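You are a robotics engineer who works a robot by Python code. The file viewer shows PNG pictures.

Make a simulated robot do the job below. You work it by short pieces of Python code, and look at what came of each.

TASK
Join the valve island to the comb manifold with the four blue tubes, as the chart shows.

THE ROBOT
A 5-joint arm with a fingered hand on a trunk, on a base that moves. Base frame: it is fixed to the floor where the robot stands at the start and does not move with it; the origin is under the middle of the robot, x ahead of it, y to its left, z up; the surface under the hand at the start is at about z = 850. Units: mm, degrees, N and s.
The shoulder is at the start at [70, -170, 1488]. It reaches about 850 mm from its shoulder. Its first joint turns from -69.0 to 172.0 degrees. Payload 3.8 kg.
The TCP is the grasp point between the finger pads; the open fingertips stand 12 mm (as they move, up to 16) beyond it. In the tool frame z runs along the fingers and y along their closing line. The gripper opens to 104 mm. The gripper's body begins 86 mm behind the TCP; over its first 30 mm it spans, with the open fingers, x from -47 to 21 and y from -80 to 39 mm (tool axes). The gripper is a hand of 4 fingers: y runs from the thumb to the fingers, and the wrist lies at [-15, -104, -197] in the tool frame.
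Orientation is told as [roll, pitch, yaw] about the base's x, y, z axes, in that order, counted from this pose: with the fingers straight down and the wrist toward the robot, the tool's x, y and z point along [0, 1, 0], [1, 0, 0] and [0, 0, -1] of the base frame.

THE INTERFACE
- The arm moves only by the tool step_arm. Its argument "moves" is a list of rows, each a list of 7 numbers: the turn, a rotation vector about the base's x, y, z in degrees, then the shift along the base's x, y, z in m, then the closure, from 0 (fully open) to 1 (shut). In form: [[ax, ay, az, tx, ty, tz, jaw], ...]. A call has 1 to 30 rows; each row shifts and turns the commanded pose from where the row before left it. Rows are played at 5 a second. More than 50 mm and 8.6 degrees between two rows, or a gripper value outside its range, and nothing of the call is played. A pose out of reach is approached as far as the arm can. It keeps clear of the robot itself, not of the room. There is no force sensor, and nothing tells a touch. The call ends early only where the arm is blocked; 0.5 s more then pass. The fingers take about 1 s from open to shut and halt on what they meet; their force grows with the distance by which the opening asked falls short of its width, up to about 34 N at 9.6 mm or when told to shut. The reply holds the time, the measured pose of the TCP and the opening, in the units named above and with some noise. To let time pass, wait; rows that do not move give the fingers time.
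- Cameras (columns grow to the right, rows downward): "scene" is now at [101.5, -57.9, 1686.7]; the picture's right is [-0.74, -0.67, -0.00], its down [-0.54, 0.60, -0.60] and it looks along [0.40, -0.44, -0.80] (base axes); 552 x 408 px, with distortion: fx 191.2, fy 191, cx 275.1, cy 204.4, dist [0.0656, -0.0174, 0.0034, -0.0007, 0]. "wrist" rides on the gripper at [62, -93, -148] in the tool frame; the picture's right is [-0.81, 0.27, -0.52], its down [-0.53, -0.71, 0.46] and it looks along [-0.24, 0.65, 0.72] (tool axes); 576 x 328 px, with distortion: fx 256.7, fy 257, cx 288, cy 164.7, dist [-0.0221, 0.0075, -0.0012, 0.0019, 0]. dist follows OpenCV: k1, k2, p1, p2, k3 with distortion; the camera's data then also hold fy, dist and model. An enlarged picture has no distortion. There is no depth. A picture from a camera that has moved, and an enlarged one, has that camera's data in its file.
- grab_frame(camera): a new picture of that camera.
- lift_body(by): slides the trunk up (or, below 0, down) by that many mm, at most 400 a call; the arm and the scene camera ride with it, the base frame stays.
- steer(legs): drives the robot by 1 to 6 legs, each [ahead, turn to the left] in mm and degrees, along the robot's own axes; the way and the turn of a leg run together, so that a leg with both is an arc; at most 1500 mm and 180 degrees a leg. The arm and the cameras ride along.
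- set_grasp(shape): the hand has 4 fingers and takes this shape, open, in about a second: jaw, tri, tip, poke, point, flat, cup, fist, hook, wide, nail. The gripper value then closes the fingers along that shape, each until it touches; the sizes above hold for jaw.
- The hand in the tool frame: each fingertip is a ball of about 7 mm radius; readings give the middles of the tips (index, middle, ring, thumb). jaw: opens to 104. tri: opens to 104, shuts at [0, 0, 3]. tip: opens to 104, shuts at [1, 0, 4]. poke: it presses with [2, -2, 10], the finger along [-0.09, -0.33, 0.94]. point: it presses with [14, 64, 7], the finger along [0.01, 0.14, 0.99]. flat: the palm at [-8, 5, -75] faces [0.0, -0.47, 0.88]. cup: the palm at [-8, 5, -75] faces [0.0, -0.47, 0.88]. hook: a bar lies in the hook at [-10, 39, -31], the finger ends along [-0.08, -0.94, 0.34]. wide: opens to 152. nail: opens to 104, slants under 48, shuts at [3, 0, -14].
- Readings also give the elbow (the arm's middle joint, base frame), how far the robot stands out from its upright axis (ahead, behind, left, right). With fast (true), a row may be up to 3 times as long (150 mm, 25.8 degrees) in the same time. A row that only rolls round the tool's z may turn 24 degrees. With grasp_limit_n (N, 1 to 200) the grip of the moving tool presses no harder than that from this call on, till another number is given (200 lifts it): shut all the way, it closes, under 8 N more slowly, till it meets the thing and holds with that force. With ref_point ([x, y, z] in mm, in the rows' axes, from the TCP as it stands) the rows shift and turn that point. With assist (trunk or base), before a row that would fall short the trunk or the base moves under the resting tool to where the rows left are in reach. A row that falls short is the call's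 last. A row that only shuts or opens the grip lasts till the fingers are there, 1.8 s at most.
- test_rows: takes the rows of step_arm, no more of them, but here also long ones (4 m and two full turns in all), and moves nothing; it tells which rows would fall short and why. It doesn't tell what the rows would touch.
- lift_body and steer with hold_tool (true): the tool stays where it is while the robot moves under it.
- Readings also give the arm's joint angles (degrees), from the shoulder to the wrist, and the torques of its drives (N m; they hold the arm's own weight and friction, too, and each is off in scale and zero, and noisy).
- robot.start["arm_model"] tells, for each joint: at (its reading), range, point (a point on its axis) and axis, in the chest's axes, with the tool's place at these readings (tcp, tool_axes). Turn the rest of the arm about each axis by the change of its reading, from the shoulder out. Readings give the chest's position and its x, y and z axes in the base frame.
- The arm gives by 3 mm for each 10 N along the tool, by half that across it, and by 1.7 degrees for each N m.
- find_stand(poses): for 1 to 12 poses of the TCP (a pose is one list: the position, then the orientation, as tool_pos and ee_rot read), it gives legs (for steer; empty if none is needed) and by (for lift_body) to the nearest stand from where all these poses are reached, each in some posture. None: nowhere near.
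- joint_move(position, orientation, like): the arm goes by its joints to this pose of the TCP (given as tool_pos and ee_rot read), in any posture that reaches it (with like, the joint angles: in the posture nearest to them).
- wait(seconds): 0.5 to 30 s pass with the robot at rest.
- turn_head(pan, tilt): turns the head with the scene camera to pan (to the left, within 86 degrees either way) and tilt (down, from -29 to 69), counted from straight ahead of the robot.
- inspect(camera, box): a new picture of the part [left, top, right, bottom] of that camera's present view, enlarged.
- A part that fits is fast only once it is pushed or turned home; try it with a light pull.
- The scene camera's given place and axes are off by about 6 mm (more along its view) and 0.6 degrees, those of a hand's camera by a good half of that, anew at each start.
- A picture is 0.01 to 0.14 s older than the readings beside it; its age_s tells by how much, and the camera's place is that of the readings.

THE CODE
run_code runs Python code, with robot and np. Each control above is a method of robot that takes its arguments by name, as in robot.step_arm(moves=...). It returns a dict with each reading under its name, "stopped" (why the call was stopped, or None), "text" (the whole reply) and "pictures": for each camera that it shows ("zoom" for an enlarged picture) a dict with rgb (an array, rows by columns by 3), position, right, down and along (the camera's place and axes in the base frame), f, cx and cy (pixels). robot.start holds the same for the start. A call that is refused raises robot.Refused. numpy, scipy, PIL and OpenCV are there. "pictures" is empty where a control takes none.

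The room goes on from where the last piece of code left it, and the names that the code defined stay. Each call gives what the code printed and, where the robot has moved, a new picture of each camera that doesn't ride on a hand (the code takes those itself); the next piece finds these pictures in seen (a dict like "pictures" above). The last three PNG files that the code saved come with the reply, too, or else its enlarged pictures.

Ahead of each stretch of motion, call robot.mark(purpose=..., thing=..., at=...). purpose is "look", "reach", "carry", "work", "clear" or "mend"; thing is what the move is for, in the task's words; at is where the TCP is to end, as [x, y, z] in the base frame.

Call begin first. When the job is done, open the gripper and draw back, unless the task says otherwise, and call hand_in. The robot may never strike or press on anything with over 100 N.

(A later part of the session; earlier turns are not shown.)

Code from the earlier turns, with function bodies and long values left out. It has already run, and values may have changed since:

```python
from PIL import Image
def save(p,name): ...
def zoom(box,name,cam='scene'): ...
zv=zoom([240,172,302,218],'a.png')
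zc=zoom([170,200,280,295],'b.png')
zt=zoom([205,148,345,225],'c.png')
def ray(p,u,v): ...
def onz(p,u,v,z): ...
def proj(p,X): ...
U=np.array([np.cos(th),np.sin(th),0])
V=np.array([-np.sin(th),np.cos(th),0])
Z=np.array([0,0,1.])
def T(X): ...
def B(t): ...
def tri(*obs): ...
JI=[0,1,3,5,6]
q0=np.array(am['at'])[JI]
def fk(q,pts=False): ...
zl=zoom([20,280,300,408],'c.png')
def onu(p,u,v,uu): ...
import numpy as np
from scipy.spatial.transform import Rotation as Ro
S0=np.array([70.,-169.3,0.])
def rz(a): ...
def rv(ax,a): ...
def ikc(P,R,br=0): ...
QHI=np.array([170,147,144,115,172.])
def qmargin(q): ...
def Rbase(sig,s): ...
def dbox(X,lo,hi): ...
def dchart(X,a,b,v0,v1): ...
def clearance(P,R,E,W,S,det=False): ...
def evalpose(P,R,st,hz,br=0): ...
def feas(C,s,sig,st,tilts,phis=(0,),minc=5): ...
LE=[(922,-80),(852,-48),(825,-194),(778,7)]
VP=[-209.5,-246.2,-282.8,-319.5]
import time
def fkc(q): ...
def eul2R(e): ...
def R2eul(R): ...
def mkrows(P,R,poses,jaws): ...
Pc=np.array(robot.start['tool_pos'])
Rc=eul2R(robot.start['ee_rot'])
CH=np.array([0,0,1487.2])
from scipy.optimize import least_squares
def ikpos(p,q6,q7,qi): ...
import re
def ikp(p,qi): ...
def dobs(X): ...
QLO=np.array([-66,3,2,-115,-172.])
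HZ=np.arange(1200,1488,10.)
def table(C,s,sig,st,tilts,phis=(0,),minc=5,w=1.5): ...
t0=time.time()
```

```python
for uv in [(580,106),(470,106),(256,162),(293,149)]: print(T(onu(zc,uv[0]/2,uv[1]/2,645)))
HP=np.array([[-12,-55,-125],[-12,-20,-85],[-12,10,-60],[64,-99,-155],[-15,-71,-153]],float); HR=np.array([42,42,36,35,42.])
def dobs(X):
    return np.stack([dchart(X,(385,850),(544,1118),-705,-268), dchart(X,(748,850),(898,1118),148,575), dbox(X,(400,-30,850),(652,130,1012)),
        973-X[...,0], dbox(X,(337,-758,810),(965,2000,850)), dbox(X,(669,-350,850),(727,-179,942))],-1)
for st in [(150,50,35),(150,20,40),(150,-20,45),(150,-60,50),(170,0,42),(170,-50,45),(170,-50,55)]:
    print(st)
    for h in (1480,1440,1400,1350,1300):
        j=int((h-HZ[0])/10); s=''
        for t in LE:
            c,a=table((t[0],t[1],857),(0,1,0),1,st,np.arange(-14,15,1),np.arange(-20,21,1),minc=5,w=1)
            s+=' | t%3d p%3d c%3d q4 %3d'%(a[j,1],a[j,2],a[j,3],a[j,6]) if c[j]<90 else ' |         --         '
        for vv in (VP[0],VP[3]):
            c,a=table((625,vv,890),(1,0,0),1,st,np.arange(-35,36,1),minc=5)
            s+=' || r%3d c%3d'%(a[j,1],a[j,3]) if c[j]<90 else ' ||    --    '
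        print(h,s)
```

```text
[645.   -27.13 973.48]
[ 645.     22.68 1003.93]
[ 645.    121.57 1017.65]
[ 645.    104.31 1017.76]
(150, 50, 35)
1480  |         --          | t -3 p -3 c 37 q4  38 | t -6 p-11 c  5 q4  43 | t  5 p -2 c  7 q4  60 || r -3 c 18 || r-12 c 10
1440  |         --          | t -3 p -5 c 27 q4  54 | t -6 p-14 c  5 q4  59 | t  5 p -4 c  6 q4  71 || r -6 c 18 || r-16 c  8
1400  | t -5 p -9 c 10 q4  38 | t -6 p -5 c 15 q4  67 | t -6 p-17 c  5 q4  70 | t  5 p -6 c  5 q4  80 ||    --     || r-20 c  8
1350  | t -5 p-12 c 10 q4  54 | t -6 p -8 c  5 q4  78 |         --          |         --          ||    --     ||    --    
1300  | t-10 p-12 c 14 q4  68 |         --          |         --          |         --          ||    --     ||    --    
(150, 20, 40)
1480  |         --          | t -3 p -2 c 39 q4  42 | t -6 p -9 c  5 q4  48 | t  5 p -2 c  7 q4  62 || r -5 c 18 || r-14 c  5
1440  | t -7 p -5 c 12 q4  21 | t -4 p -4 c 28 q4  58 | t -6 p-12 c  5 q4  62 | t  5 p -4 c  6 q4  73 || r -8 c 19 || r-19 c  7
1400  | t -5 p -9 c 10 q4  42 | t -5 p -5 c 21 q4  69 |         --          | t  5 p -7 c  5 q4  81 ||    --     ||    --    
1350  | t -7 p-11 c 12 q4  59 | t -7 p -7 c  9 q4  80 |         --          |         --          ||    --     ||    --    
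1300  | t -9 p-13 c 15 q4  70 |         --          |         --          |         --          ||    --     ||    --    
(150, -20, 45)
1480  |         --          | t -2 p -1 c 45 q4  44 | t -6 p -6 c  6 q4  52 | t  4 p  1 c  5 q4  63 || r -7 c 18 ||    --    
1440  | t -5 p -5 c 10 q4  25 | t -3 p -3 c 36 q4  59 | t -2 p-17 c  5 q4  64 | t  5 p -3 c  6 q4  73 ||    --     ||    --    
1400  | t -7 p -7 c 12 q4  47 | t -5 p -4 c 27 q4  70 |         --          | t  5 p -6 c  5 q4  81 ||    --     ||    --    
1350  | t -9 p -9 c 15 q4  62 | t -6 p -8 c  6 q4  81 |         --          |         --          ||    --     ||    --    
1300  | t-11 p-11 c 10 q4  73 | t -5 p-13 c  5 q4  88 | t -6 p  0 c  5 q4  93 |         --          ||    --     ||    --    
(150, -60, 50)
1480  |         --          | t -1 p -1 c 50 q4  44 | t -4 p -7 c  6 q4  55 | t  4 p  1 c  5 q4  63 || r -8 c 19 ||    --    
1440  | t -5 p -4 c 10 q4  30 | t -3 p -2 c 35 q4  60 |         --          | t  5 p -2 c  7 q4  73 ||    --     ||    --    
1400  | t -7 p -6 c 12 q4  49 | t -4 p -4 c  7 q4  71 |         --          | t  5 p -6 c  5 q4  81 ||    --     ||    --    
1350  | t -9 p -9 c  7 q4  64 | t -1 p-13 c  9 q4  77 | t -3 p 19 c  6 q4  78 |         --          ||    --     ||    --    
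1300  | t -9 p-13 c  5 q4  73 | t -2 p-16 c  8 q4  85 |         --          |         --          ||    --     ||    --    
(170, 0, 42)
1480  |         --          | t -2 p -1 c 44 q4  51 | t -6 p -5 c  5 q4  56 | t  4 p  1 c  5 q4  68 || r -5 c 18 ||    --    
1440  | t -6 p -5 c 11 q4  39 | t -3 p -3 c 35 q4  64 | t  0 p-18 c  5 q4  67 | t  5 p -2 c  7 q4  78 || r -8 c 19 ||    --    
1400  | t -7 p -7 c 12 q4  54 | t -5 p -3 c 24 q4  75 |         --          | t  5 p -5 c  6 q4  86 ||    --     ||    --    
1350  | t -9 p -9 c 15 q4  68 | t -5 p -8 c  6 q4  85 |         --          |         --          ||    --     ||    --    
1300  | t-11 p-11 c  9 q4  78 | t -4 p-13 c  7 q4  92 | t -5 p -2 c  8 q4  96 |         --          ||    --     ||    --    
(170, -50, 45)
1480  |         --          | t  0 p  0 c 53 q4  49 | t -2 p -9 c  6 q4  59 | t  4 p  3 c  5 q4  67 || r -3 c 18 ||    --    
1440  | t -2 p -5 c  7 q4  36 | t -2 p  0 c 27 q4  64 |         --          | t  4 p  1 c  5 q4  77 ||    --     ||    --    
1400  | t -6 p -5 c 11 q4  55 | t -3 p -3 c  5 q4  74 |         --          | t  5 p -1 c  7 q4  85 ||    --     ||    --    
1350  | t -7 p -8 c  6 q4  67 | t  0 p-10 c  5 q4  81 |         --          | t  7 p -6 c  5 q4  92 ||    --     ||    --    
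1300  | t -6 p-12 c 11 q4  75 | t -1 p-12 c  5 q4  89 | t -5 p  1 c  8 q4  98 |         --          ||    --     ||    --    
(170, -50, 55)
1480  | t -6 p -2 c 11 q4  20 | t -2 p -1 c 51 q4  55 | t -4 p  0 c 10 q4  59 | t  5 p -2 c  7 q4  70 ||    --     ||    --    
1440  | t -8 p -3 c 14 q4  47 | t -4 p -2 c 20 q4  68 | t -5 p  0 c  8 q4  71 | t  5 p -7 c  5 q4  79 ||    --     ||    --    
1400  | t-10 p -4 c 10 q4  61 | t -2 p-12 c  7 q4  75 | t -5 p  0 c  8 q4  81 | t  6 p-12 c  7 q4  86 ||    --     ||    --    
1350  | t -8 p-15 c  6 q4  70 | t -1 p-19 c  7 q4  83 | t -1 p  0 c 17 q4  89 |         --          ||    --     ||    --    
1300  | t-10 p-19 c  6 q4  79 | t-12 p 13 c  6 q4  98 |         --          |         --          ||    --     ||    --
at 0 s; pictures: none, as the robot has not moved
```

```python
HP=np.array([[-12,-55,-125],[-12,-20,-85],[-12,10,-60],[64,-99,-155],[-15,-71,-153]],float); HR=np.array([40,40,35,35,36.])
def clearance(P,R,E,W,S,det=False):
    pts=[];rad=[]
    for t in (0,.25,.5,.75,1): pts.append(S+(E-S)*t); rad.append(58)
    for t in (.15,.3,.45,.6,.75,.88,1): pts.append(E+(W-E)*t); rad.append(48 if t<0.7 else 42)
    for h,r in zip(HP,HR): pts.append(P+R@h); rad.append(r)
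    pts=np.stack(np.broadcast_arrays(*pts),-2); d=dobs(pts)-np.array(rad)[:,None]
    d[...,12:,4]+=30
    if det: return d
    return d.min((-1,-2))
for st in [(150,50,35),(150,25,40),(160,0,42),(150,-10,45),(160,30,42),(165,60,38)]:
    print(st)
    for h in (1480,1460,1440,1420):
        j=int((h-HZ[0])/10); s=''
        for t in LE:
            c,a=table((t[0],t[1],857),(0,1,0),1,st,np.arange(-14,15,1),np.arange(-20,21,1),minc=10,w=1)
            s+=' | t%3d p%3d c%3d q4 %3d'%(a[j,1],a[j,2],a[j,3],a[j,6]) if c[j]<90 else ' |         --         '
        for vv in (VP[0],VP[3]):
            c,a=table((625,vv,890),(1,0,0),1,st,np.arange(-35,36,1),(-4,),minc=5,w=0)
            s+=' || r%3d c%3d'%(a[j,1],a[j,3]) if c[j]<90 else ' ||    --    '
        print(h,s)
def drive(st,legs,n=10):
    out=[np.array(st,float)]
    for d,a in legs:
        for k in range(n):
            u,v,p=out[-1]; pm=np.radians(p+a/n/2); out.append(np.array([u+d/n*np.cos(pm),v+d/n*np.sin(pm),p+a/n]))
    return np.array(out)
s=least_squares(lambda x: drive((0,0,23.5),[(x[0],x[1]),(x[2],40-23.5-x[1])])[-1][:2]-[155,28],[60,-20,100]); print(s.x)
```

```text
(150, 50, 35)
1480  |         --          | t -3 p -3 c 43 q4  38 | t -4 p-13 c 11 q4  43 | t  7 p -4 c 12 q4  58 || r -4 c 15 || r-13 c 15
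1460  |         --          | t -4 p -3 c 37 q4  48 | t -4 p-15 c 11 q4  51 | t  7 p -5 c 12 q4  64 || r -5 c 15 || r-15 c 15
1440  |         --          | t -3 p -5 c 35 q4  54 | t -4 p-16 c 12 q4  58 | t  7 p -6 c 11 q4  70 || r -7 c 15 || r-17 c 14
1420  | t -5 p -8 c 11 q4  26 | t -3 p -6 c 30 q4  60 | t -5 p-17 c 10 q4  65 | t  7 p -7 c 11 q4  74 || r -8 c 15 || r-19 c 13
(150, 25, 40)
1480  |         --          | t -1 p -4 c 50 q4  40 | t -4 p-12 c 11 q4  47 | t  7 p -4 c 12 q4  60 || r -7 c 15 || r-16 c 15
1460  |         --          | t -4 p -3 c 39 q4  51 | t -4 p-14 c 11 q4  55 | t  7 p -5 c 12 q4  66 || r -9 c 15 || r-18 c 14
1440  | t -7 p -6 c 13 q4  21 | t -4 p -4 c 36 q4  58 | t -4 p-15 c 11 q4  62 | t  7 p -7 c 11 q4  71 || r-10 c 15 || r-20 c 13
1420  | t -5 p -8 c 11 q4  33 | t -5 p -4 c 32 q4  64 | t -4 p-17 c 12 q4  67 | t  7 p -8 c 10 q4  76 ||    --     || r-22 c  9
(160, 0, 42)
1480  |         --          | t -2 p -2 c 49 q4  47 | t -5 p -8 c 10 q4  53 | t  6 p -1 c 10 q4  64 || r -7 c 15 || r-16 c 12
1460  | t-10 p -3 c 17 q4  20 | t -3 p -2 c 44 q4  55 | t -4 p-11 c 12 q4  60 | t  7 p -4 c 12 q4  69 || r -8 c 15 || r-18 c  6
1440  | t -6 p -5 c 12 q4  32 | t -3 p -3 c 42 q4  61 | t -2 p-16 c 11 q4  66 | t  7 p -5 c 12 q4  74 ||    --     ||    --    
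1420  | t -5 p -7 c 11 q4  41 | t -5 p -2 c 36 q4  68 |         --          | t  7 p -6 c 11 q4  78 ||    --     ||    --    
(150, -10, 45)
1480  |         --          | t -2 p -2 c 49 q4  44 | t -5 p -8 c 10 q4  52 | t  7 p -4 c 12 q4  61 || r -9 c 15 || r-19 c 13
1460  |         --          | t -4 p -1 c 43 q4  53 | t -4 p-12 c 11 q4  59 | t  7 p -5 c 12 q4  67 || r-11 c 15 || r-21 c 10
1440  | t -6 p -5 c 12 q4  27 | t -4 p -3 c 39 q4  60 | t -3 p-16 c 11 q4  64 | t  7 p -6 c 11 q4  72 ||    --     || r-23 c  6
1420  | t -7 p -6 c 13 q4  40 | t -5 p -3 c 35 q4  66 |         --          | t  7 p -8 c 10 q4  76 ||    --     ||    --    
(160, 30, 42)
1480  |         --          | t -3 p -3 c 44 q4  48 | t -4 p-12 c 11 q4  51 | t  7 p -6 c 11 q4  64 || r-10 c 15 || r-18 c 14
1460  | t-12 p -2 c 19 q4  20 | t -4 p -3 c 39 q4  56 | t -4 p-14 c 11 q4  58 | t  7 p -7 c 11 q4  70 || r-11 c 15 || r-21 c 13
1440  | t -5 p -8 c 11 q4  31 | t -6 p -2 c 33 q4  63 | t -4 p-16 c 12 q4  65 | t  7 p -8 c 10 q4  75 || r-13 c 15 || r-23 c 12
1420  | t -8 p -7 c 15 q4  44 | t -5 p -5 c 32 q4  68 | t -5 p-17 c 10 q4  70 | t  7 p -9 c 10 q4  79 ||    --     || r-25 c 11
(165, 60, 38)
1480  |         --          | t -4 p -3 c 40 q4  48 | t -4 p-13 c 11 q4  49 | t  7 p -6 c 11 q4  65 || r -8 c 15 || r-17 c 14
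1460  |         --          | t -6 p -2 c 33 q4  56 | t -4 p-15 c 11 q4  56 | t  7 p -7 c 11 q4  70 || r-10 c 15 || r-19 c 13
1440  | t -6 p -8 c 12 q4  30 | t -5 p -5 c 31 q4  62 | t -4 p-17 c 12 q4  63 | t  7 p -8 c 10 q4  75 || r-11 c 15 || r-21 c 13
1420  | t -8 p -8 c 15 q4  43 | t -6 p -5 c 27 q4  68 | t -5 p-17 c 10 q4  69 | t  7 p-10 c 10 q4  79 ||    --     || r-23 c 12
[ 62.11 -36.64 100.36]
at 0 s; pictures: none, as the robot has not moved
```

```python
RTB=np.stack([U,V,Z],1)   # table->base
class St: pass
G=St(); G.log=[]
def upd(r,sync=False):
    G.r=r; G.q=np.array(r['joint angles'])[JI]
    G.Pm=RTB.T@np.array(r['tool_pos']); G.Rm=RTB.T@eul2R(r['ee_rot'])
    G.Co=RTB.T@np.array(r['chest position']); A=np.array(r['chest axes']).T; G.Cr=RTB.T@A
    G.st=(G.Co[0],G.Co[1],np.degrees(np.arctan2(G.Cr[1,0],G.Cr[0,0])))
    if sync: G.P=G.Pm.copy(); G.R=G.Rm.copy()
    G.log.append({k:v for k,v in r.items() if k not in('pictures','text')})
def show():
    r=G.r; print('t',r['time'],'stopped',r['stopped'],'| TCP',G.Pm.round(1),'cmd',G.P.round(1),'rot err',np.degrees(Ro.from_matrix(G.Rm@G.R.T).as_rotvec()).round(2),'| open',r['opening'],'\n q',G.q,'tq',np.array(r['joint torques'])[JI],'stand',np.round(G.st,1),'h',round(G.Co[2],1),'\n tips',r['fingertips'])
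upd(robot.start,True); G.jaw=0.
def fkt(q,Co=None,Cr=None):
    Co=G.Co if Co is None else Co; Cr=G.Cr if Cr is None else Cr
    P,R,E,W=fkc(q); return Cr@P+Co,Cr@R,Cr@E+Co,Cr@W+Co,Cr@S0+Co
def iknear(P,R,qi,w=(1,1,1),ref=np.zeros(3),Co=None,Cr=None):
    """ref point (tool frame) exactly at P; orientation nearest R, error weighted in tool axes"""
    def f(q):
        p,r=fkt(q,Co,Cr)[:2]; return np.r_[(p+r@ref-P)*20,np.degrees(Ro.from_matrix(R.T@r).as_rotvec())*w,0.002*(q-qi)]
    s=least_squares(f,np.clip(qi,QLO+.1,QHI-.1),bounds=(QLO,QHI)); return s.x,np.linalg.norm(s.fun[:3])/20
FP=np.array([[6,1,3],[-11,1,4],[-28,1,0],[0,-1,2]],float)
def clr(q,op=35,Co=None,Cr=None):
    P,R,E,W,S=fkt(q,Co,Cr); d=clearance(P,R,E,W,S,True)
    f=FP.copy(); f[:,1]*=op/2+7; df=dobs(P+f@R.T)-9; df[:,4]=99
    d=np.vstack([d,df]); i,j=np.unravel_index(d.argmin(),d.shape); return d.min(),i,j
from scipy.interpolate import PchipInterpolator
def plan(wps,step=32,astep=6.5,ease=True,verbose=True,nmin=3):
    """wps: list of (P,q) waypoints after the present one; position splined in space, orientation follows splined joints"""
    qs=[iknear(G.P,G.R,G.q)[0]]+list(wps); Ps=[G.P]+[fkt(q)[0] for q in wps]; Rs=[G.R]+[fkt(q)[1] for q in wps]
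    s=[0]
    for i in range(1,len(qs)):
        a=np.degrees(Ro.from_matrix(Rs[i]@Rs[i-1].T).magnitude())
        s.append(s[-1]+max(np.linalg.norm(Ps[i]-Ps[i-1])/step,a/astep,np.abs(qs[i]-qs[i-1]).max()/(astep*1.3),1e-3))
    fP=PchipInterpolator(s,np.array(Ps)); fq=PchipInterpolator(s,np.array(qs))
    n=max(nmin,int(np.ceil(s[-1]+(2.5 if ease else 0))))
    k=np.arange(n)+0.5; wv=np.minimum(1,np.minimum(k/2.0,(n-k)/3.0)) if ease else np.ones(n); tt=np.cumsum(wv)/wv.sum()*s[-1]
    out=[]
    for t in tt:
        qn=fq(t); q,e=iknear(fP(t),fkt(qn)[1],qn); out.append(q)
        if e>0.5: print('position miss',e)
    if verbose:
        c=[clr(q) for q in out]; k=int(np.argmin([x[0] for x in c])); print('rows',n,'min clearance',np.round(c[k],1),'at row',k,'joint margin',min(qmargin(q) for q in out).round(1))
    return out
def torows(poses,jaws):
    return mkrows(RTB@G.P,RTB@G.R,[(RTB@p,RTB@r) for p,r in poses],jaws)
def go(qs,jaw=None,test=False,poses=None,**kw):
    poses=[fkt(q)[:2] for q in qs] if poses is None else poses
    if jaw is None: jaws=np.full(len(poses),G.jaw)
    elif np.ndim(jaw)==0: jaws=np.linspace(G.jaw,jaw,len(poses)+1)[1:]
    else: jaws=np.array(jaw)
    rows=torows(poses,jaws)
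    a=np.array(rows); mx=(np.linalg.norm(a[:,:3],axis=1).max(),np.linalg.norm(a[:,3:6],axis=1).max()*1000)
    t=robot.test_rows(moves=rows[:30])['text']
    if test: print(np.round(mx,1),t); return
    if not t.startswith('every row'): print('NOT RUN',t); return
    for i in range(0,len(rows),30):
        r=robot.step_arm(moves=rows[i:i+30],**kw); upd(r)
        if r['stopped']: print(r['text']); upd(r,True); break
        G.P,G.R=poses[min(i+30,len(rows))-1]; G.jaw=float(jaws[min(i+30,len(rows))-1])
    show(); return r
def mark(purpose,thing,P): robot.mark(purpose=purpose,thing=thing,at=[float(x) for x in np.round(RTB@np.array(P,float),1)])
Rp=Rbase(1,(0,1,0))
# pre-pick posture at the future stand
stL=(160,5,42); CoL=np.array([160,5,1487.]); CrL=rz(42)
qpre,e=iknear(np.array([735,-10,1185.]),Rp@rv([1,0,0],-15),np.array([20,45,70,-20,30.]),Co=CoL,Cr=CrL); print(qpre,e,fkt(qpre)[:2],fkt(qpre,CoL,CrL)[1])
qmid,e=iknear(np.array([420,-185,1085.]),fkt((q0+qpre)/2)[1],(q0+qpre)/2); print(qmid,e)
pa=plan([qmid,qpre]); 
for q in pa: print(fkt(q)[0].round(0),q.round(0),np.round(clr(q,104),0))
go(pa,0.68,test=True)
s=least_squares(lambda x: drive((0,0,23.5),[(x[0],x[1]),(x[2],42-23.5-x[1])])[-1][:2]-[160,5],[40,-30,120],bounds=([0,-36,0],[100,0,300])); print(s.x,s.fun)
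legs=[(s.x[0],s.x[1]),(s.x[2],42-23.5-s.x[1])]
print([np.round(clr(qpre,40,np.array([a[0],a[1],1487]),rz(a[2]))[0]) for a in drive((0,0,23.5),legs)])
```

```text
[-12.08  52.41 135.67 -91.87  69.79] 0.0012461115373098067 (array([ 539.96, -197.37, 1185.08]), array([[ 0.34,  0.9 ,  0.28],
       [ 0.94, -0.32, -0.12],
       [-0.02,  0.31, -0.95]])) [[ 0.03  0.95  0.31]
 [ 1.   -0.02 -0.03]
 [-0.02  0.31 -0.95]]
[-40.43  58.16 138.97 -69.33  68.81] 0.0014950391092372315
rows 13 min clearance [52.5 19.   0. ] at row 0 joint margin 2.9
[ 371. -219.  986.] [-53.  58. 120. -30.  59.] [43. 19.  0.]
[ 375. -211. 1001.] [-53.  60. 124. -37.  63.] [49. 19.  0.]
[ 382. -201. 1021.] [-51.  61. 128. -45.  67.] [56. 19.  0.]
[ 392. -193. 1041.] [-49.  62. 132. -52.  70.] [61. 19.  0.]
[ 404. -188. 1061.] [-46.  61. 136. -59.  71.] [64. 19.  0.]
[ 417. -185. 1080.] [-42.  59. 138. -67.  70.] [63. 19.  0.]
[ 431. -185. 1100.] [-36.  55. 140. -76.  66.] [61. 19.  0.]
[ 450. -185. 1119.] [-30.  53. 141. -83.  64.] [56. 19.  0.]
[ 472. -187. 1138.] [-24.  52. 141. -87.  64.] [51. 19.  0.]
[ 498. -190. 1157.] [-19.  51. 139. -90.  66.] [59. 19.  0.]
[ 521. -193. 1173.] [-15.  52. 138. -92.  68.] [74. 19.  0.]
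[ 535. -196. 1182.] [-13.  52. 136. -92.  69.] [85. 19.  0.]
[ 540. -197. 1185.] [-12.  52. 136. -92.  70.] [89. 19.  0.]
[ 5.3 31.7] every row is in reach
fingertips at the last pose, as now bent (base frame): [[462.0, -430.0, 1200.0], [451.0, -443.0, 1200.0], [439.0, -455.0, 1204.0], [376.0, -358.0, 1165.0]]
[100.   -36.    61.16] [-5.11 19.43]
[np.float64(76.0), np.float64(67.0), np.float64(62.0), np.float64(62.0), np.float64(64.0), np.float64(66.0), np.float64(70.0), np.float64(77.0), np.float64(88.0), np.float64(99.0), np.float64(99.0), np.float64(81.0), np.float64(64.0), np.float64(48.0), np.float64(57.0), np.float64(79.0), np.float64(99.0), np.float64(99.0), np.float64(99.0), np.float64(99.0), np.float64(99.0)]
at 0 s; pictures: scene
```

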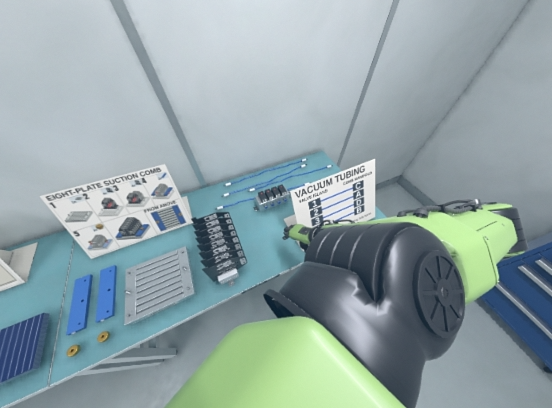

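```python
G.pics=[]
def snap(cam='wrist',name=None,scale=2):
    r=robot.grab_frame(camera=cam); p=r['pictures'][cam]; p['state']=dict(P=G.Pm.copy(),R=G.Rm.copy()); G.pics.append(p)
    if name:
        im=Image.fromarray(np.asarray(p['rgb']).astype('uint8')); im.resize((im.width*scale,im.height*scale),Image.LANCZOS).save(name)
    return p
mark('reach','nearest blue tube, left end',fkt(qpre)[0])
r=robot.set_grasp(shape='tri'); upd(r); show()
r=go(pa,0.66)
print(r['text'])
p=snap('wrist','a.png'); print({k:v for k,v in p.items() if k not in('rgb',)})
```

```text
t 0.9 stopped None | TCP [ 370.4 -222.1  980.4] cmd [ 370.4 -222.1  980.4] rot err [0. 0. 0.] | open 102.0 
 q [-53.1  57.7 118.  -28.   57.7] tq [-1.55  7.74  4.05  0.28  0.01] stand [-0.6 -0.8 23.5] h 1487.2 
 tips [[8.5, 58.0, 3.3], [-8.4, 59.2, 3.9], [-25.3, -6.7, -50.0], [0.7, -58.2, 2.0]]
t 4.0 stopped None | TCP [ 540.  -197.8 1186.2] cmd [ 539.9 -197.4 1185.1] rot err [-0.11  0.23 -0.08] | open 32.8 
 q [-12.   52.4 135.9 -92.2  69.6] tq [ 5.52 12.41  3.85  0.21  0.01] stand [-0.5 -0.8 23.5] h 1487.2 
 tips [[7.9, 21.4, 3.8], [-8.4, 22.2, 3.1], [-25.0, -7.4, -56.1], [-0.6, -22.6, 1.9]]
time: 4.0
tool_pos: [416.3, -396.7, 1186.2]
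ee_rot: [-1.5, -17.8, -43.1]
opening: 32.8
shape: tri
fingertips: [[7.9, 21.4, 3.8], [-8.4, 22.2, 3.1], [-25.0, -7.4, -56.1], [-0.6, -22.6, 1.9]]
joint angles: [-12.0, 52.4, 0.0, 135.9, 0.0, -92.2, 69.6]
joint torques: [5.52, 12.41, 0.15, 3.85, -0.03, 0.21, 0.01]
elbow: [54.9, -437.6, 1277.9]
joints allow a turn about the tool's z of: [0.0, 0.0]
trunk travel left (down, up): [-940.0, 0.0]
robot x, y, heading: [-2.9, 1.7, 0.1]
stands out: [457.0, 272.0, 309.0, 519.0]
chest position: [-0.8, -0.5, 1487.2]
chest axes: [[1.0, 0.0, 0.0], [0.0, 1.0, 0.0002], [0.0, -0.0002, 1.0]]
head pan, tilt: [-48.1, 53.4]
{'position': array([ 364.5, -257.2, 1297.2]), 'right': array([-0.47, -0.65,  0.6 ]), 'down': array([-0.77, -0.03, -0.64]), 'along': array([ 0.43, -0.76, -0.49]), 'f': 256.7, 'cx': 288.0, 'cy': 164.7, 'fy': 257.0, 'dist': array([-0.02,  0.01, -0.  ,  0.  ,  0.  ]), 'model': 'radial', 'age_s': 0.042, 'state': {'P': array([ 539.96, -197.8 , 1186.2 ]), 'R': array([[ 0.34,  0.9 ,  0.28],
       [ 0.94, -0.32, -0.13],
       [-0.02,  0.31, -0.95]])}}
at 4 s; pictures: scene, a.png
```

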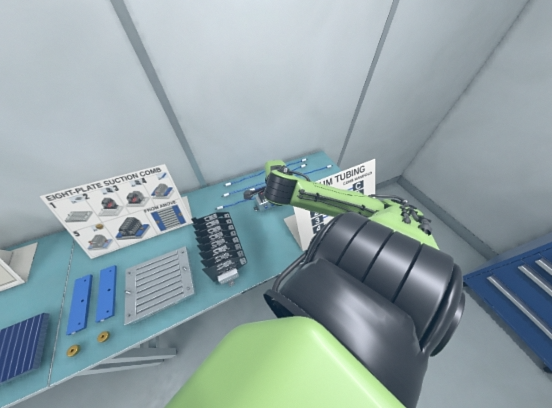

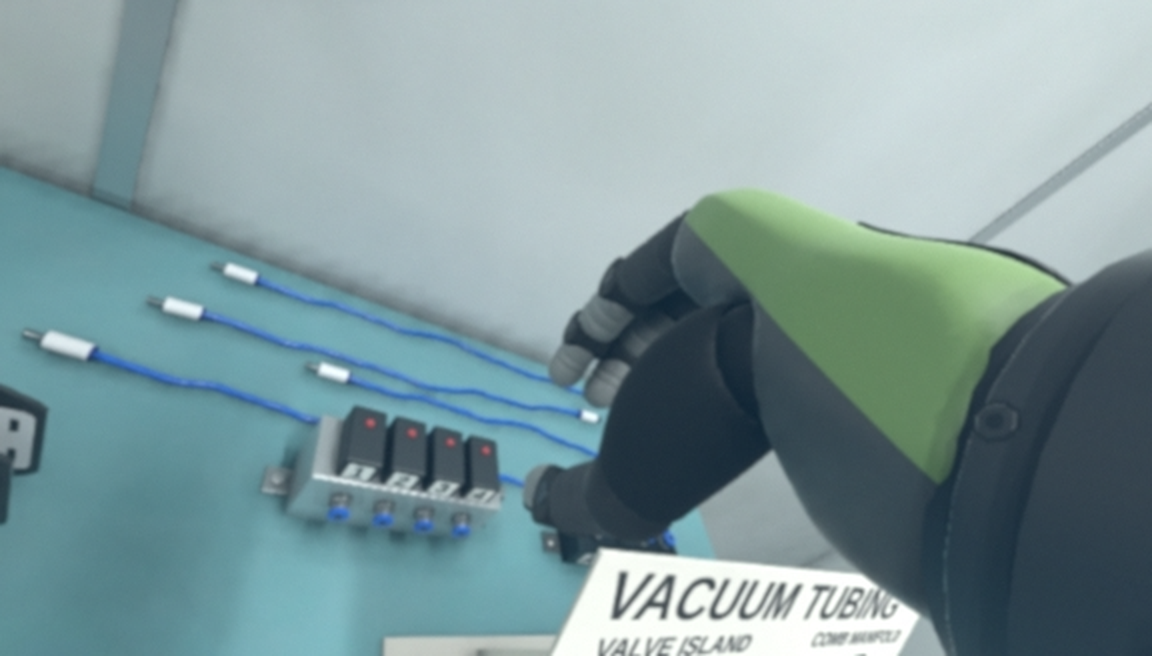

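```python
def wz(box,name,cam='wrist'):
    p=zoom(box,name,cam); p['state']=dict(P=G.Pm.copy(),R=G.Rm.copy()); p['cam']=cam; return p
w1m=wz([255,240,365,302],'a.png')
w1v=wz([120,190,265,273],'b.png')
w1t=wz([0,110,190,218],'c.png')
```

```text
at 4 s; pictures: a.png, b.png, c.png
```

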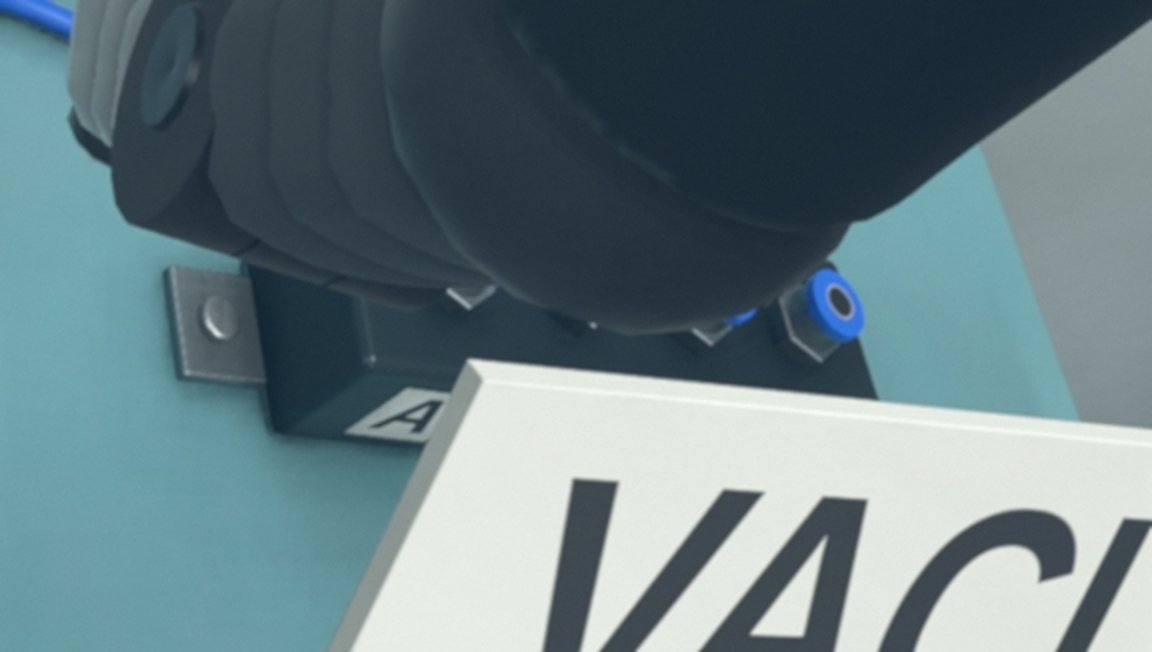

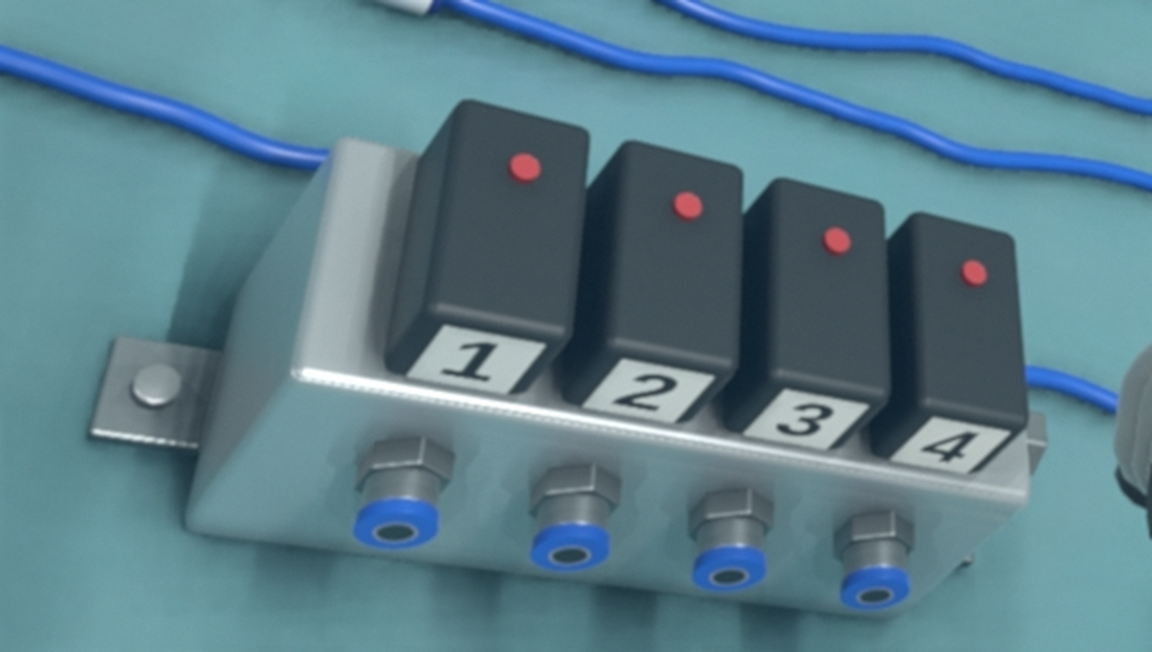

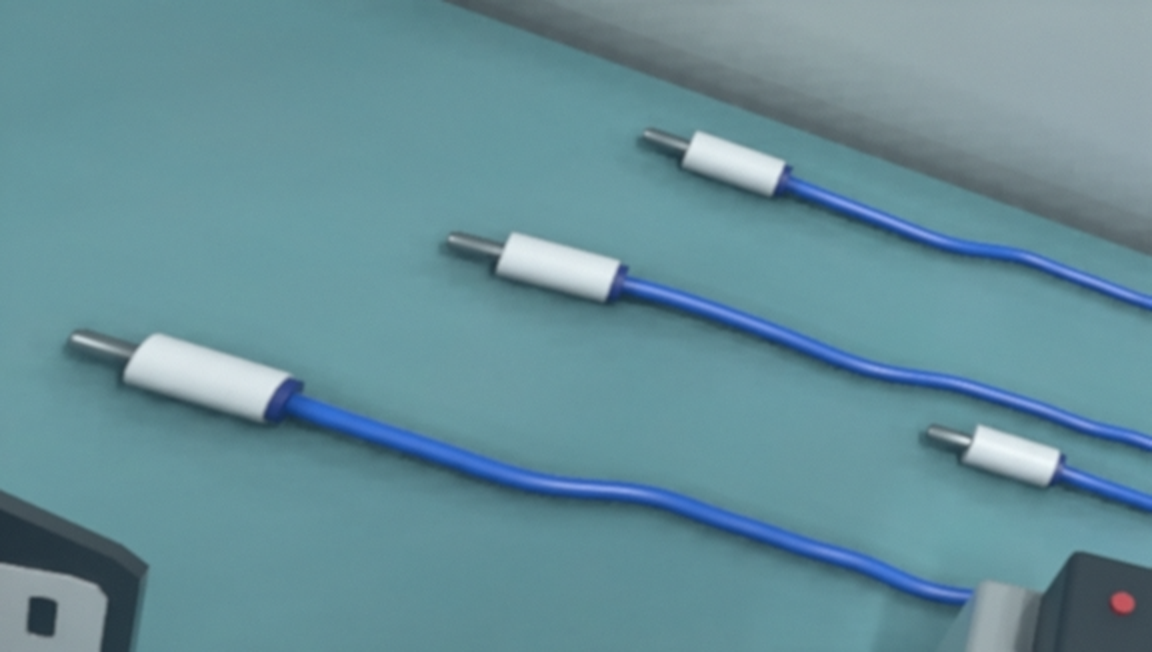

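```python
for n,a,b in [('red1',(381,382),(525,167)),('red4',(730,261),(974,273)),('p1',(467,636),(394,532)),('p2',(583,593),(569,555)),('p3',(697,551),(729,577)),('p4',(809,509),(875,596)),('bolt',(278,645),(157,383)),('corner',(343,578),(297,375)),('footc',(265,692),(91,437))]:
    X,res=tri((zv,a[0]/2,a[1]/2),(w1v,b[0]/2,b[1]/2)); print(n,T(X),res)
for n,a,b in [('t4',(115,580),(207,377)),('t2',(165,476),(559,267)),('t1',(180,393),(734,164)),('t3',(368,436),(1012,456))]:
    X,res=tri((zt,a[0]/2,a[1]/2),(w1t,b[0]/2,b[1]/2)); print(n,T(X),res,T(onz(w1t,b[0]/2,b[1]/2,857)))
print('bolt',T(onz(w1m,220/2,315/2,855)))
FL=onz(w1m,275/2,432/2,850); print('FL',T(FL),'BL',T(onz(w1m,243/2,262/2,850)))
TL=onu(w1m,370/2,360/2,T(FL)[0]); print('top FL',T(TL))
for n,uv in dict(hexA=(462,280),hexD=(800,325),right=(876,398),backright=(832,262)).items(): print(n,T(onz(w1m,uv[0]/2,uv[1]/2,TL[2])))
print('D',T(onz(w1m,840/2,300/2,TL[2]+15)))
print('chart TL',T(onz(w1m,470/2,362/2,1116)))
```

```text
red1 [ 725.55 -213.54  919.75] [2.53 2.53]
red4 [ 720.56 -324.93  926.19] [2.21 2.21]
p1 [ 642.54 -203.12  905.03] [2.64 2.64]
p2 [ 648.88 -242.21  894.51] [2.76 2.76]
p3 [ 651.65 -280.47  889.72] [2.74 2.74]
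p4 [ 653.66 -318.54  886.66] [2.78 2.78]
bolt [ 669.77 -155.89  895.93] [2. 2.]
corner [ 647.59 -170.4   945.65] [2.33 2.33]
footc [ 657.79 -147.3   893.6 ] [1.8 1.8]
t4 [760.41   6.06 876.43] [1.43 1.43] [773.48  10.13 857.  ]
t2 [831.03 -47.53 876.53] [2.42 2.42] [845.96 -45.17 857.  ]
t1 [908.41 -78.09 869.07] [3.26 3.26] [917.65 -75.88 857.  ]
t3 [1177.93 -279.34  447.26] [1.86 1.86] [ 820.82 -187.36  857.  ]
bolt [ 674.49 -445.9   855.  ]
FL [ 653.18 -460.13  850.  ] BL [ 690.07 -458.45  850.  ]
top FL [ 653.18 -458.75  885.21]
hexA [ 673.77 -489.06  885.21]
hexD [ 675.99 -595.36  885.21]
right [ 660.61 -614.91  885.21]
backright [ 693.88 -614.27  885.21]
D [ 675.15 -593.83  900.21]
chart TL [ 533.08 -264.64 1116.  ]
at 4 s; pictures: none, as the robot has not moved
```

```python
def dobs(X):
    return np.stack([dchart(X,(385,850),(544,1118),-705,-266), dchart(X,(748,850),(898,1118),148,575), dbox(X,(400,-30,850),(652,130,1012)),
        973-X[...,0], dbox(X,(337,-758,810),(965,2000,850)), dbox(X,(669,-350,850),(727,-179,942)), dbox(X,(653,-615,850),(693,-459,885)),
        dbox(X,(665,-603,850),(683,-477,900)), dbox(X,(400,-500,850),(575,-474,1000))],-1)
MP=[-486,-522,-558,-594]
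# finer hand model (tool frame spheres)
HPF=np.array([[-25,-55,-125],[0,-55,-125],[-25,-20,-90],[0,-20,-90],[-25,12,-65],[0,15,-62],[-25,-7,-56],[0,-45,-50],[0,-28,-22],[8,26,-25],[-8,26,-25],[64,-99,-155],[-15,-71,-153]],float)
HRF=np.array([26,26,24,24,22,24,10,20,12,10,10,33,34.])
def clearF(P,R,E,W,S):
    pts=[];rad=[]
    for t in (0,.25,.5,.75,1): pts.append(S+(E-S)*t); rad.append(58)
    for t in (.15,.3,.45,.6,.75,.88,1): pts.append(E+(W-E)*t); rad.append(48 if t<0.7 else 42)
    for h,r in zip(HPF,HRF): pts.append(P+R@h); rad.append(r)
    pts=np.stack(np.broadcast_arrays(*pts),-2); return (dobs(pts)-np.array(rad)[:,None])
def Rvert(sig,phi,az):
    # stem (tool: sig*cos(phi) x + sin(phi) z) points down; az = azimuth of the fingers' direction
    h=np.array([np.cos(np.radians(az)),np.sin(np.radians(az)),0]); c,s=np.cos(np.radians(phi)),np.sin(np.radians(phi))
    z=c*h-s*Z; x=sig*(-c*Z-s*h); return np.stack([x,np.cross(z,x),z],1)
HZ2=np.arange(1000,1488,15.)
def feasR(C,Rs,par,st,minc=5):
    Rs=Rs[:,None]; P=np.array(C,float)-Rs@np.array([0,0,3.]); out=[]
    for br in (0,1):
        q,res,E,W,S=evalpose(P,Rs,st,HZ2[None,:],br)
        with np.errstate(invalid='ignore'): ok=(np.abs(res)<1.5)&(qmargin(q)>3)&(q[...,2]>20)
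        if not ok.any(): continue
        i,j=np.nonzero(ok); c=clearF(P[i,0],Rs[i,0],E[i,j],W[i,j],np.broadcast_to(S,E.shape)[i,j]).min((-1,-2)); k=c>minc
        out.append(np.column_stack([HZ2[j[k]],par[i[k]],c[k],q[i[k],j[k]]]))
    return np.vstack(out) if out else np.zeros((0,8))
AZ=np.arange(-180,180,3.)
stands=[(u,v,p) for u in (100,170) for v in range(-1100,201,100) for p in range(-45,136,15)]+[(u,v,p) for u in (250,330,410,490,570,640) for v in (-1020,-1100,-1180) for p in range(30,181,15)]
t0=time.time()
for sig,phi in [(-1,0),(-1,15),(-1,30),(-1,45),(1,20),(1,45)]:
    Rs=np.array([Rvert(sig,phi,a) for a in AZ]); good=[]
    for st in stands:
        fs=[]
        for v in (MP[0],MP[3]):
            f=feasR((674,v,916),Rs,AZ,st)
            if not len(f): break
            fs.append(f)
        if len(fs)==2:
            hs=sorted(set(fs[0][:,0])&set(fs[1][:,0]))
            if hs: good.append((st,int(hs[0]),int(hs[-1]),int(fs[0][:,1].min()),int(fs[0][:,1].max())))
    print(sig,phi,len(good),good[::max(1,len(good)//40)])
print(time.time()-t0)
```

```text
, -156, -114), ((640, -1100, 105), 1165, 1390, 141, 141), ((640, -1100, 120), 1435, 1480, 129, 156), ((640, -1100, 135), 1450, 1465, 168, 177), ((640, -1180, 105), 1135, 1315, 138, 138), ((640, -1180, 120), 1405, 1465, 129, 153), ((640, -1180, 135), 1420, 1435, 162, 174), ((640, -1180, 150), 1315, 1315, -168, -141)]
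-1 30 124 [((100, -1100, 75), 1015, 1360, 90, 96), ((100, -1000, 60), 1075, 1375, 90, 93), ((100, -1000, 105), 1285, 1285, 126, 147), ((100, -900, 90), 1345, 1435, 114, 168), ((100, -800, 90), 1255, 1270, 123, 159), ((100, -600, 45), 1000, 1240, 90, 141), ((100, -500, 45), 1270, 1285, 114, 147), ((170, -1100, 105), 1195, 1420, 78, 147), ((170, -1000, 105), 1360, 1450, -180, 156), ((170, -900, 90), 1120, 1480, -180, 177), ((170, -800, 75), 1015, 1480, -180, 171), ((170, -700, 75), 1315, 1480, -177, 162), ((170, -600, 60), 1195, 1450, 108, 168), ((170, -500, 30), 1030, 1030, 99, 135), ((170, -500, 75), 1285, 1375, -180, 174), ((250, -1020, 75), 1090, 1480, 99, 108), ((250, -1100, 75), 1045, 1450, 102, 108), ((250, -1180, 75), 1135, 1360, 105, 108), ((250, -1180, 120), 1270, 1345, 93, 156), ((330, -1020, 105), 1060, 1480, -162, 165), ((330, -1100, 105), 1045, 1480, -180, 156), ((330, -1180, 120), 1225, 1405, -180, 165), ((410, -1020, 120), 1300, 1465, -180, 177), ((410, -1100, 105), 1030, 1480, -177, 159), ((410, -1180, 90), 1075, 1450, 117, 123), ((410, -1180, 150), 1345, 1360, 81, 90), ((490, -1020, 120), 1375, 1480, -180, 177), ((490, -1100, 90), 1150, 1420, 126, 129), ((490, -1100, 135), 1225, 1480, -156, 177), ((490, -1180, 105), 1045, 1480, 117, 141), ((490, -1180, 150), 1315, 1330, 84, 99), ((570, -1020, 120), 1465, 1480, 159, 165), ((570, -1020, 165), 1420, 1420, -159, -108), ((570, -1100, 135), 1315, 1465, -180, 177), ((570, -1100, 180), 1420, 1450, 84, 90), ((570, -1180, 135), 1285, 1465, -180, 177), ((570, -1180, 180), 1420, 1450, 87, 96), ((640, -1020, 165), 1375, 1390, -135, -102), ((640, -1100, 120), 1465, 1480, 135, 153), ((640, -1100, 165), 1315, 1345, 84, 99), ((640, -1180, 120), 1135, 1480, 129, 147), ((640, -1180, 180), 1390, 1465, 84, 102)]
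-1 45 144 [((100, -1100, 75), 1075, 1255, 93, 96), ((100, -1000, 75), 1045, 1210, 87, 117), ((100, -900, 75), 1000, 1165, 96, 153), ((100, -800, 60), 1015, 1105, 117, 138), ((100, -700, 60), 1060, 1135, 96, 168), ((100, -600, 45), 1000, 1180, 117, 150), ((100, -600, 90), 1315, 1315, -168, 174), ((100, -500, 75), 1345, 1390, 126, 174), ((170, -1100, 105), 1240, 1450, 87, 168), ((170, -1000, 90), 1000, 1480, 87, 171), ((170, -900, 75), 1000, 1480, 87, 165), ((170, -800, 60), 1000, 1315, 87, 150), ((170, -800, 105), 1315, 1435, -171, 177), ((170, -700, 75), 1390, 1480, -168, 168), ((170, -600, 45), 1120, 1210, 99, 162), ((170, -600, 90), 1375, 1465, -180, 174), ((170, -500, 60), 1390, 1450, 120, 159), ((170, -400, 45), 1375, 1375, -180, 177), ((250, -1020, 75), 1105, 1480, 102, 111), ((250, -1020, 120), 1270, 1465, -180, 177), ((250, -1100, 105), 1285, 1480, -180, 177), ((250, -1180, 90), 1000, 1420, 102, 132), ((330, -1020, 75), 1180, 1465, 114, 117), ((330, -1020, 120), 1315, 1480, -177, 171), ((330, -1100, 105), 1045, 1480, -177, 177), ((330, -1100, 150), 1360, 1360, 168, 168), ((330, -1180, 120), 1330, 1480, -174, 171), ((410, -1020, 90), 1000, 1465, 114, 174), ((410, -1020, 135), 1405, 1450, -174, 87), ((410, -1100, 120), 1165, 1480, -174, 174), ((410, -1180, 105), 1045, 1480, 105, 138), ((410, -1180, 150), 1405, 1420, 96, 102), ((490, -1020, 105), 1000, 1480, -144, 141), ((490, -1020, 150), 1435, 1450, -156, 93), ((490, -1100, 105), 1000, 1480, -174, 138), ((490, -1100, 150), 1375, 1420, -162, 102), ((490, -1180, 90), 1240, 1240, 132, 132), ((490, -1180, 135), 1330, 1480, 87, 177), ((490, -1180, 180), 1480, 1480, 99, 102), ((570, -1020, 150), 1405, 1480, -159, 99), ((570, -1100, 135), 1240, 1480, -180, 177), ((570, -1100, 180), 1450, 1480, 99, 102), ((570, -1180, 135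), 1060, 1480, -177, 177), ((570, -1180, 180), 1450, 1480, -177, 108), ((640, -1020, 180), 1435, 1480, -147, 99), ((640, -1100, 150), 1390, 1480, -171, -87), ((640, -1180, 105), 1135, 1420, 141, 144), ((640, -1180, 150), 1345, 1480, -180, 177)]
1 20 102 [((100, -1100, 75), 1045, 1165, 18, 21), ((100, -1100, 105), 1225, 1390, 42, 72), ((100, -1000, 90), 1360, 1435, 18, 84), ((100, -900, 75), 1270, 1390, 18, 81), ((100, -800, 60), 1030, 1045, 33, 66), ((100, -800, 90), 1405, 1450, 57, 69), ((100, -700, 75), 1360, 1420, 48, 87), ((100, -600, 75), 1315, 1360, 66, 105), ((100, -500, 60), 1270, 1285, 78, 81), ((170, -1100, 90), 1045, 1435, 18, 36), ((170, -1000, 75), 1105, 1435, 21, 30), ((170, -900, 75), 1060, 1465, 18, 93), ((170, -900, 105), 1465, 1465, 66, 114), ((170, -800, 75), 1285, 1480, 36, 120), ((170, -800, 105), 1315, 1375, 75, 108), ((170, -700, 75), 1330, 1480, 45, 120), ((170, -600, 45), 1105, 1255, 27, 93), ((170, -600, 75), 1330, 1435, 57, 105), ((170, -500, 30), 1000, 1090, 30, 75), ((170, -500, 60), 1330, 1390, 57, 81), ((250, -1020, 75), 1120, 1465, 30, 33), ((250, -1020, 105), 1285, 1480, 63, 129), ((250, -1100, 75), 1135, 1180, 33, 33), ((250, -1100, 105), 1195, 1480, 18, 96), ((250, -1180, 105), 1060, 1435, 21, 90), ((330, -1020, 90), 1030, 1480, 36, 108), ((330, -1020, 120), 1405, 1465, 84, 126), ((330, -1100, 105), 1045, 1480, 27, 93), ((330, -1180, 90), 1105, 1435, 39, 42), ((330, -1180, 120), 1195, 1450, 18, 114), ((410, -1020, 105), 1150, 1480, 36, 147), ((410, -1020, 135), 1345, 1480, 102, 156), ((410, -1100, 105), 1015, 1480, 39, 123), ((410, -1100, 135), 1300, 1420, 99, 141), ((410, -1180, 105), 1000, 1480, 42, 57), ((490, -1020, 105), 1345, 1480, 66, 81), ((490, -1020, 135), 1360, 1480, 108, 171), ((490, -1100, 105), 1285, 1480, 54, 63), ((490,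 -1100, 135), 1360, 1480, 18, 156), ((490, -1180, 120), 1090, 1465, 39, 132), ((570, -1020, 105), 1255, 1285, 66, 66), ((570, -1020, 135), 1465, 1480, -180, 162), ((570, -1100, 105), 1195, 1315, 60, 66), ((570, -1100, 135), 1435, 1480, 36, 138), ((570, -1180, 105), 1135, 1465, 60, 63), ((570, -1180, 135), 1345, 1480, 33, 156), ((640, -1020, 120), 1405, 1480, 81, 84), ((640, -1100, 120), 1390, 1480, 69, 81), ((640, -1100, 150), 1300, 1480, 117, 159), ((640, -1180, 120), 1345, 1480, 63, 75), ((640, -1180, 150), 1345, 1480, 21, 165)]
1 45 125 [((100, -1100, 90), 1000, 1075, 33, 48), ((100, -1000, 105), 1360, 1375, 33, 93), ((100, -900, 105), 1330, 1480, 45, 99), ((100, -800, 105), 1480, 1480, 60, 99), ((100, -700, 90), 1390, 1480, 51, 96), ((100, -600, 75), 1375, 1465, -147, 78), ((100, -500, 75), 1405, 1450, 48, 75), ((100, -400, 60), 1375, 1375, -156, 60), ((170, -1100, 120), 1405, 1435, 36, 93), ((170, -1000, 105), 1360, 1480, 33, 120), ((170, -900, 90), 1420, 1450, 27, 126), ((170, -800, 60), 1000, 1075, 21, 66), ((170, -700, 75), 1405, 1450, 33, 66), ((170, -600, 60), 1390, 1390, 33, 99), ((170, -500, 60), 1420, 1450, 33, 63), ((170, -400, 60), 1435, 1480, 33, 54), ((170, -300, 45), 1375, 1480, -168, 54), ((250, -1020, 105), 1270, 1480, 15, 135), ((250, -1100, 105), 1120, 1480, 15, 108), ((250, -1180, 105), 1045, 1360, 15, 81), ((330, -1020, 105), 1255, 1480, 15, 159), ((330, -1100, 90), 1000, 1480, 21, 54), ((330, -1100, 135), 1435, 1480, 78, 96), ((330, -1180, 120), 1300, 1480, 15, 114), ((410, -1020, 105), 1285, 1480, -180, 177), ((410, -1020, 150), 1465, 1465, 114, 141), ((410, -1100, 105), 1135, 1480, 21, 120), ((410, -1100, 150), 1390, 1390, 117, 123), ((410, -1180, 120), 1120, 1480, 15, 126), ((490, -1020, 105), 1240, 1480, 39, 144), ((490, -1020, 150), 1480, 1480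, 120, 141), ((490, -1100, 135), 1435, 1480, 15, 141), ((490, -1180, 120), 1105, 1480, 18, 129), ((570, -1020, 120), 1450, 1480, -180, 177), ((570, -1100, 105), 1255, 1450, 48, 54), ((570, -1100, 150), 1300, 1480, 15, 162), ((570, -1180, 105), 1090, 1480, 45, 51), ((570, -1180, 150), 1345, 1480, 15, 120), ((640, -1020, 120), 1225, 1480, 57, 69), ((640, -1100, 150), 1405, 1420, 15, 165), ((640, -1180, 120), 1090, 1480, 45, 78), ((640, -1180, 165), 1390, 1480, 15, 153)]
35.01040267944336
at 4 s; pictures: none, as the robot has not moved
```

```python
s=least_squares(lambda x: np.r_[drive((0,0,23.5),[(x[0],x[1]),(x[2],42-23.5-x[1])])[-1][:2]-[160,12],0.02*(x[0]-x[2])],[60,-30,100]); print(s.x,s.fun)
legs=[[round(float(s.x[0]),1),round(float(s.x[1]),1)],[round(float(s.x[2]),1),round(float(42-23.5-s.x[1]),1)]]
cl=[np.round(clr(G.q,40,np.array([a[0],a[1],1487]),rz(a[2]))[0]) for a in drive((0,0,23.5),legs)]; print(legs,min(cl))
if min(cl)>35:
    mark('reach','nearest blue tube, left end',(735,-5,1185))
    r=robot.steer(legs=legs); upd(r,True); show(); print(r['text'])
    p=snap('wrist','a.png')
```

```text
[ 83.93 -47.55  83.93] [ 0. -0.  0.]
[[83.9, -47.5], [83.9, 66.0]] 51.0
t 9.6 stopped None | TCP [ 731.4  -25.4 1185.8] cmd [ 731.4  -25.4 1185.8] rot err [0. 0. 0.] | open 33.5 
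 q [-12.3  52.7 135.9 -92.   70.2] tq [ 5.96 12.3   4.13  0.26  0.02] stand [158.7   7.5  40.3] h 1487.8 
 tips [[8.2, 24.0, 4.4], [-8.3, 25.2, 4.1], [-24.7, -6.7, -55.1], [-0.1, -25.1, 3.1]]
time: 9.6
tool_pos: [660.6, -314.9, 1185.8]
ee_rot: [-1.4, -17.9, -26.4]
opening: 33.5
shape: tri
fingertips: [[8.2, 24.0, 4.4], [-8.3, 25.2, 4.1], [-24.7, -6.7, -55.1], [-0.1, -25.1, 3.1]]
joint angles: [-12.3, 52.7, 0.0, 135.9, 0.0, -92.0, 70.2]
joint torques: [5.96, 12.3, 0.37, 4.13, -0.01, 0.26, 0.02]
elbow: [328.0, -460.7, 1281.9]
trunk travel left (down, up): [-940.0, 0.0]
robot x, y, heading: [147.0, -55.6, 17.0]
stands out: [457.0, 272.0, 309.0, 520.0]
chest position: [148.5, -56.4, 1487.8]
chest axes: [[0.9572, 0.2894, 0.0004], [-0.2894, 0.9572, 0.0003], [-0.0003, -0.0005, 1.0]]
head pan, tilt: [-48.2, 53.4]
at 10 s; pictures: scene, a.png
```

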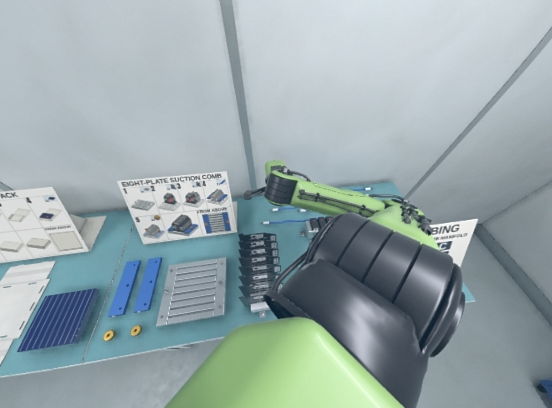

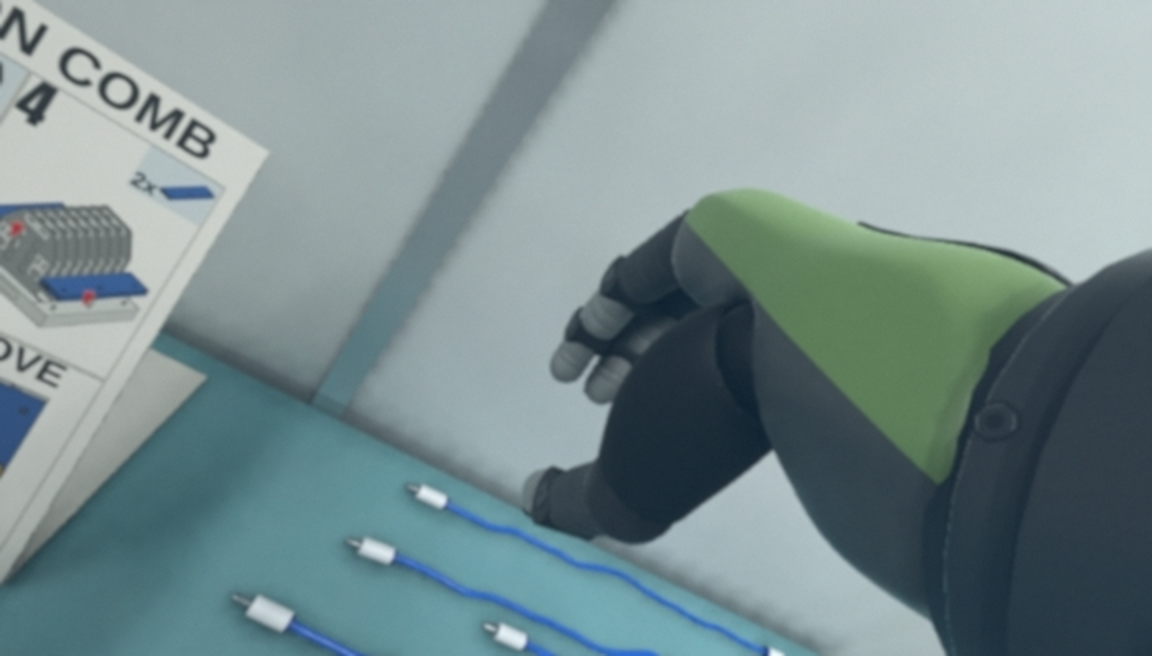

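```python
w2t=wz([105,232,275,328],'a.png')
w2w=wz([120,130,260,230],'b.png')
s2=wz([235,165,345,245],'c.png','scene')
```

```text
at 10 s; pictures: a.png, b.png, c.png
```

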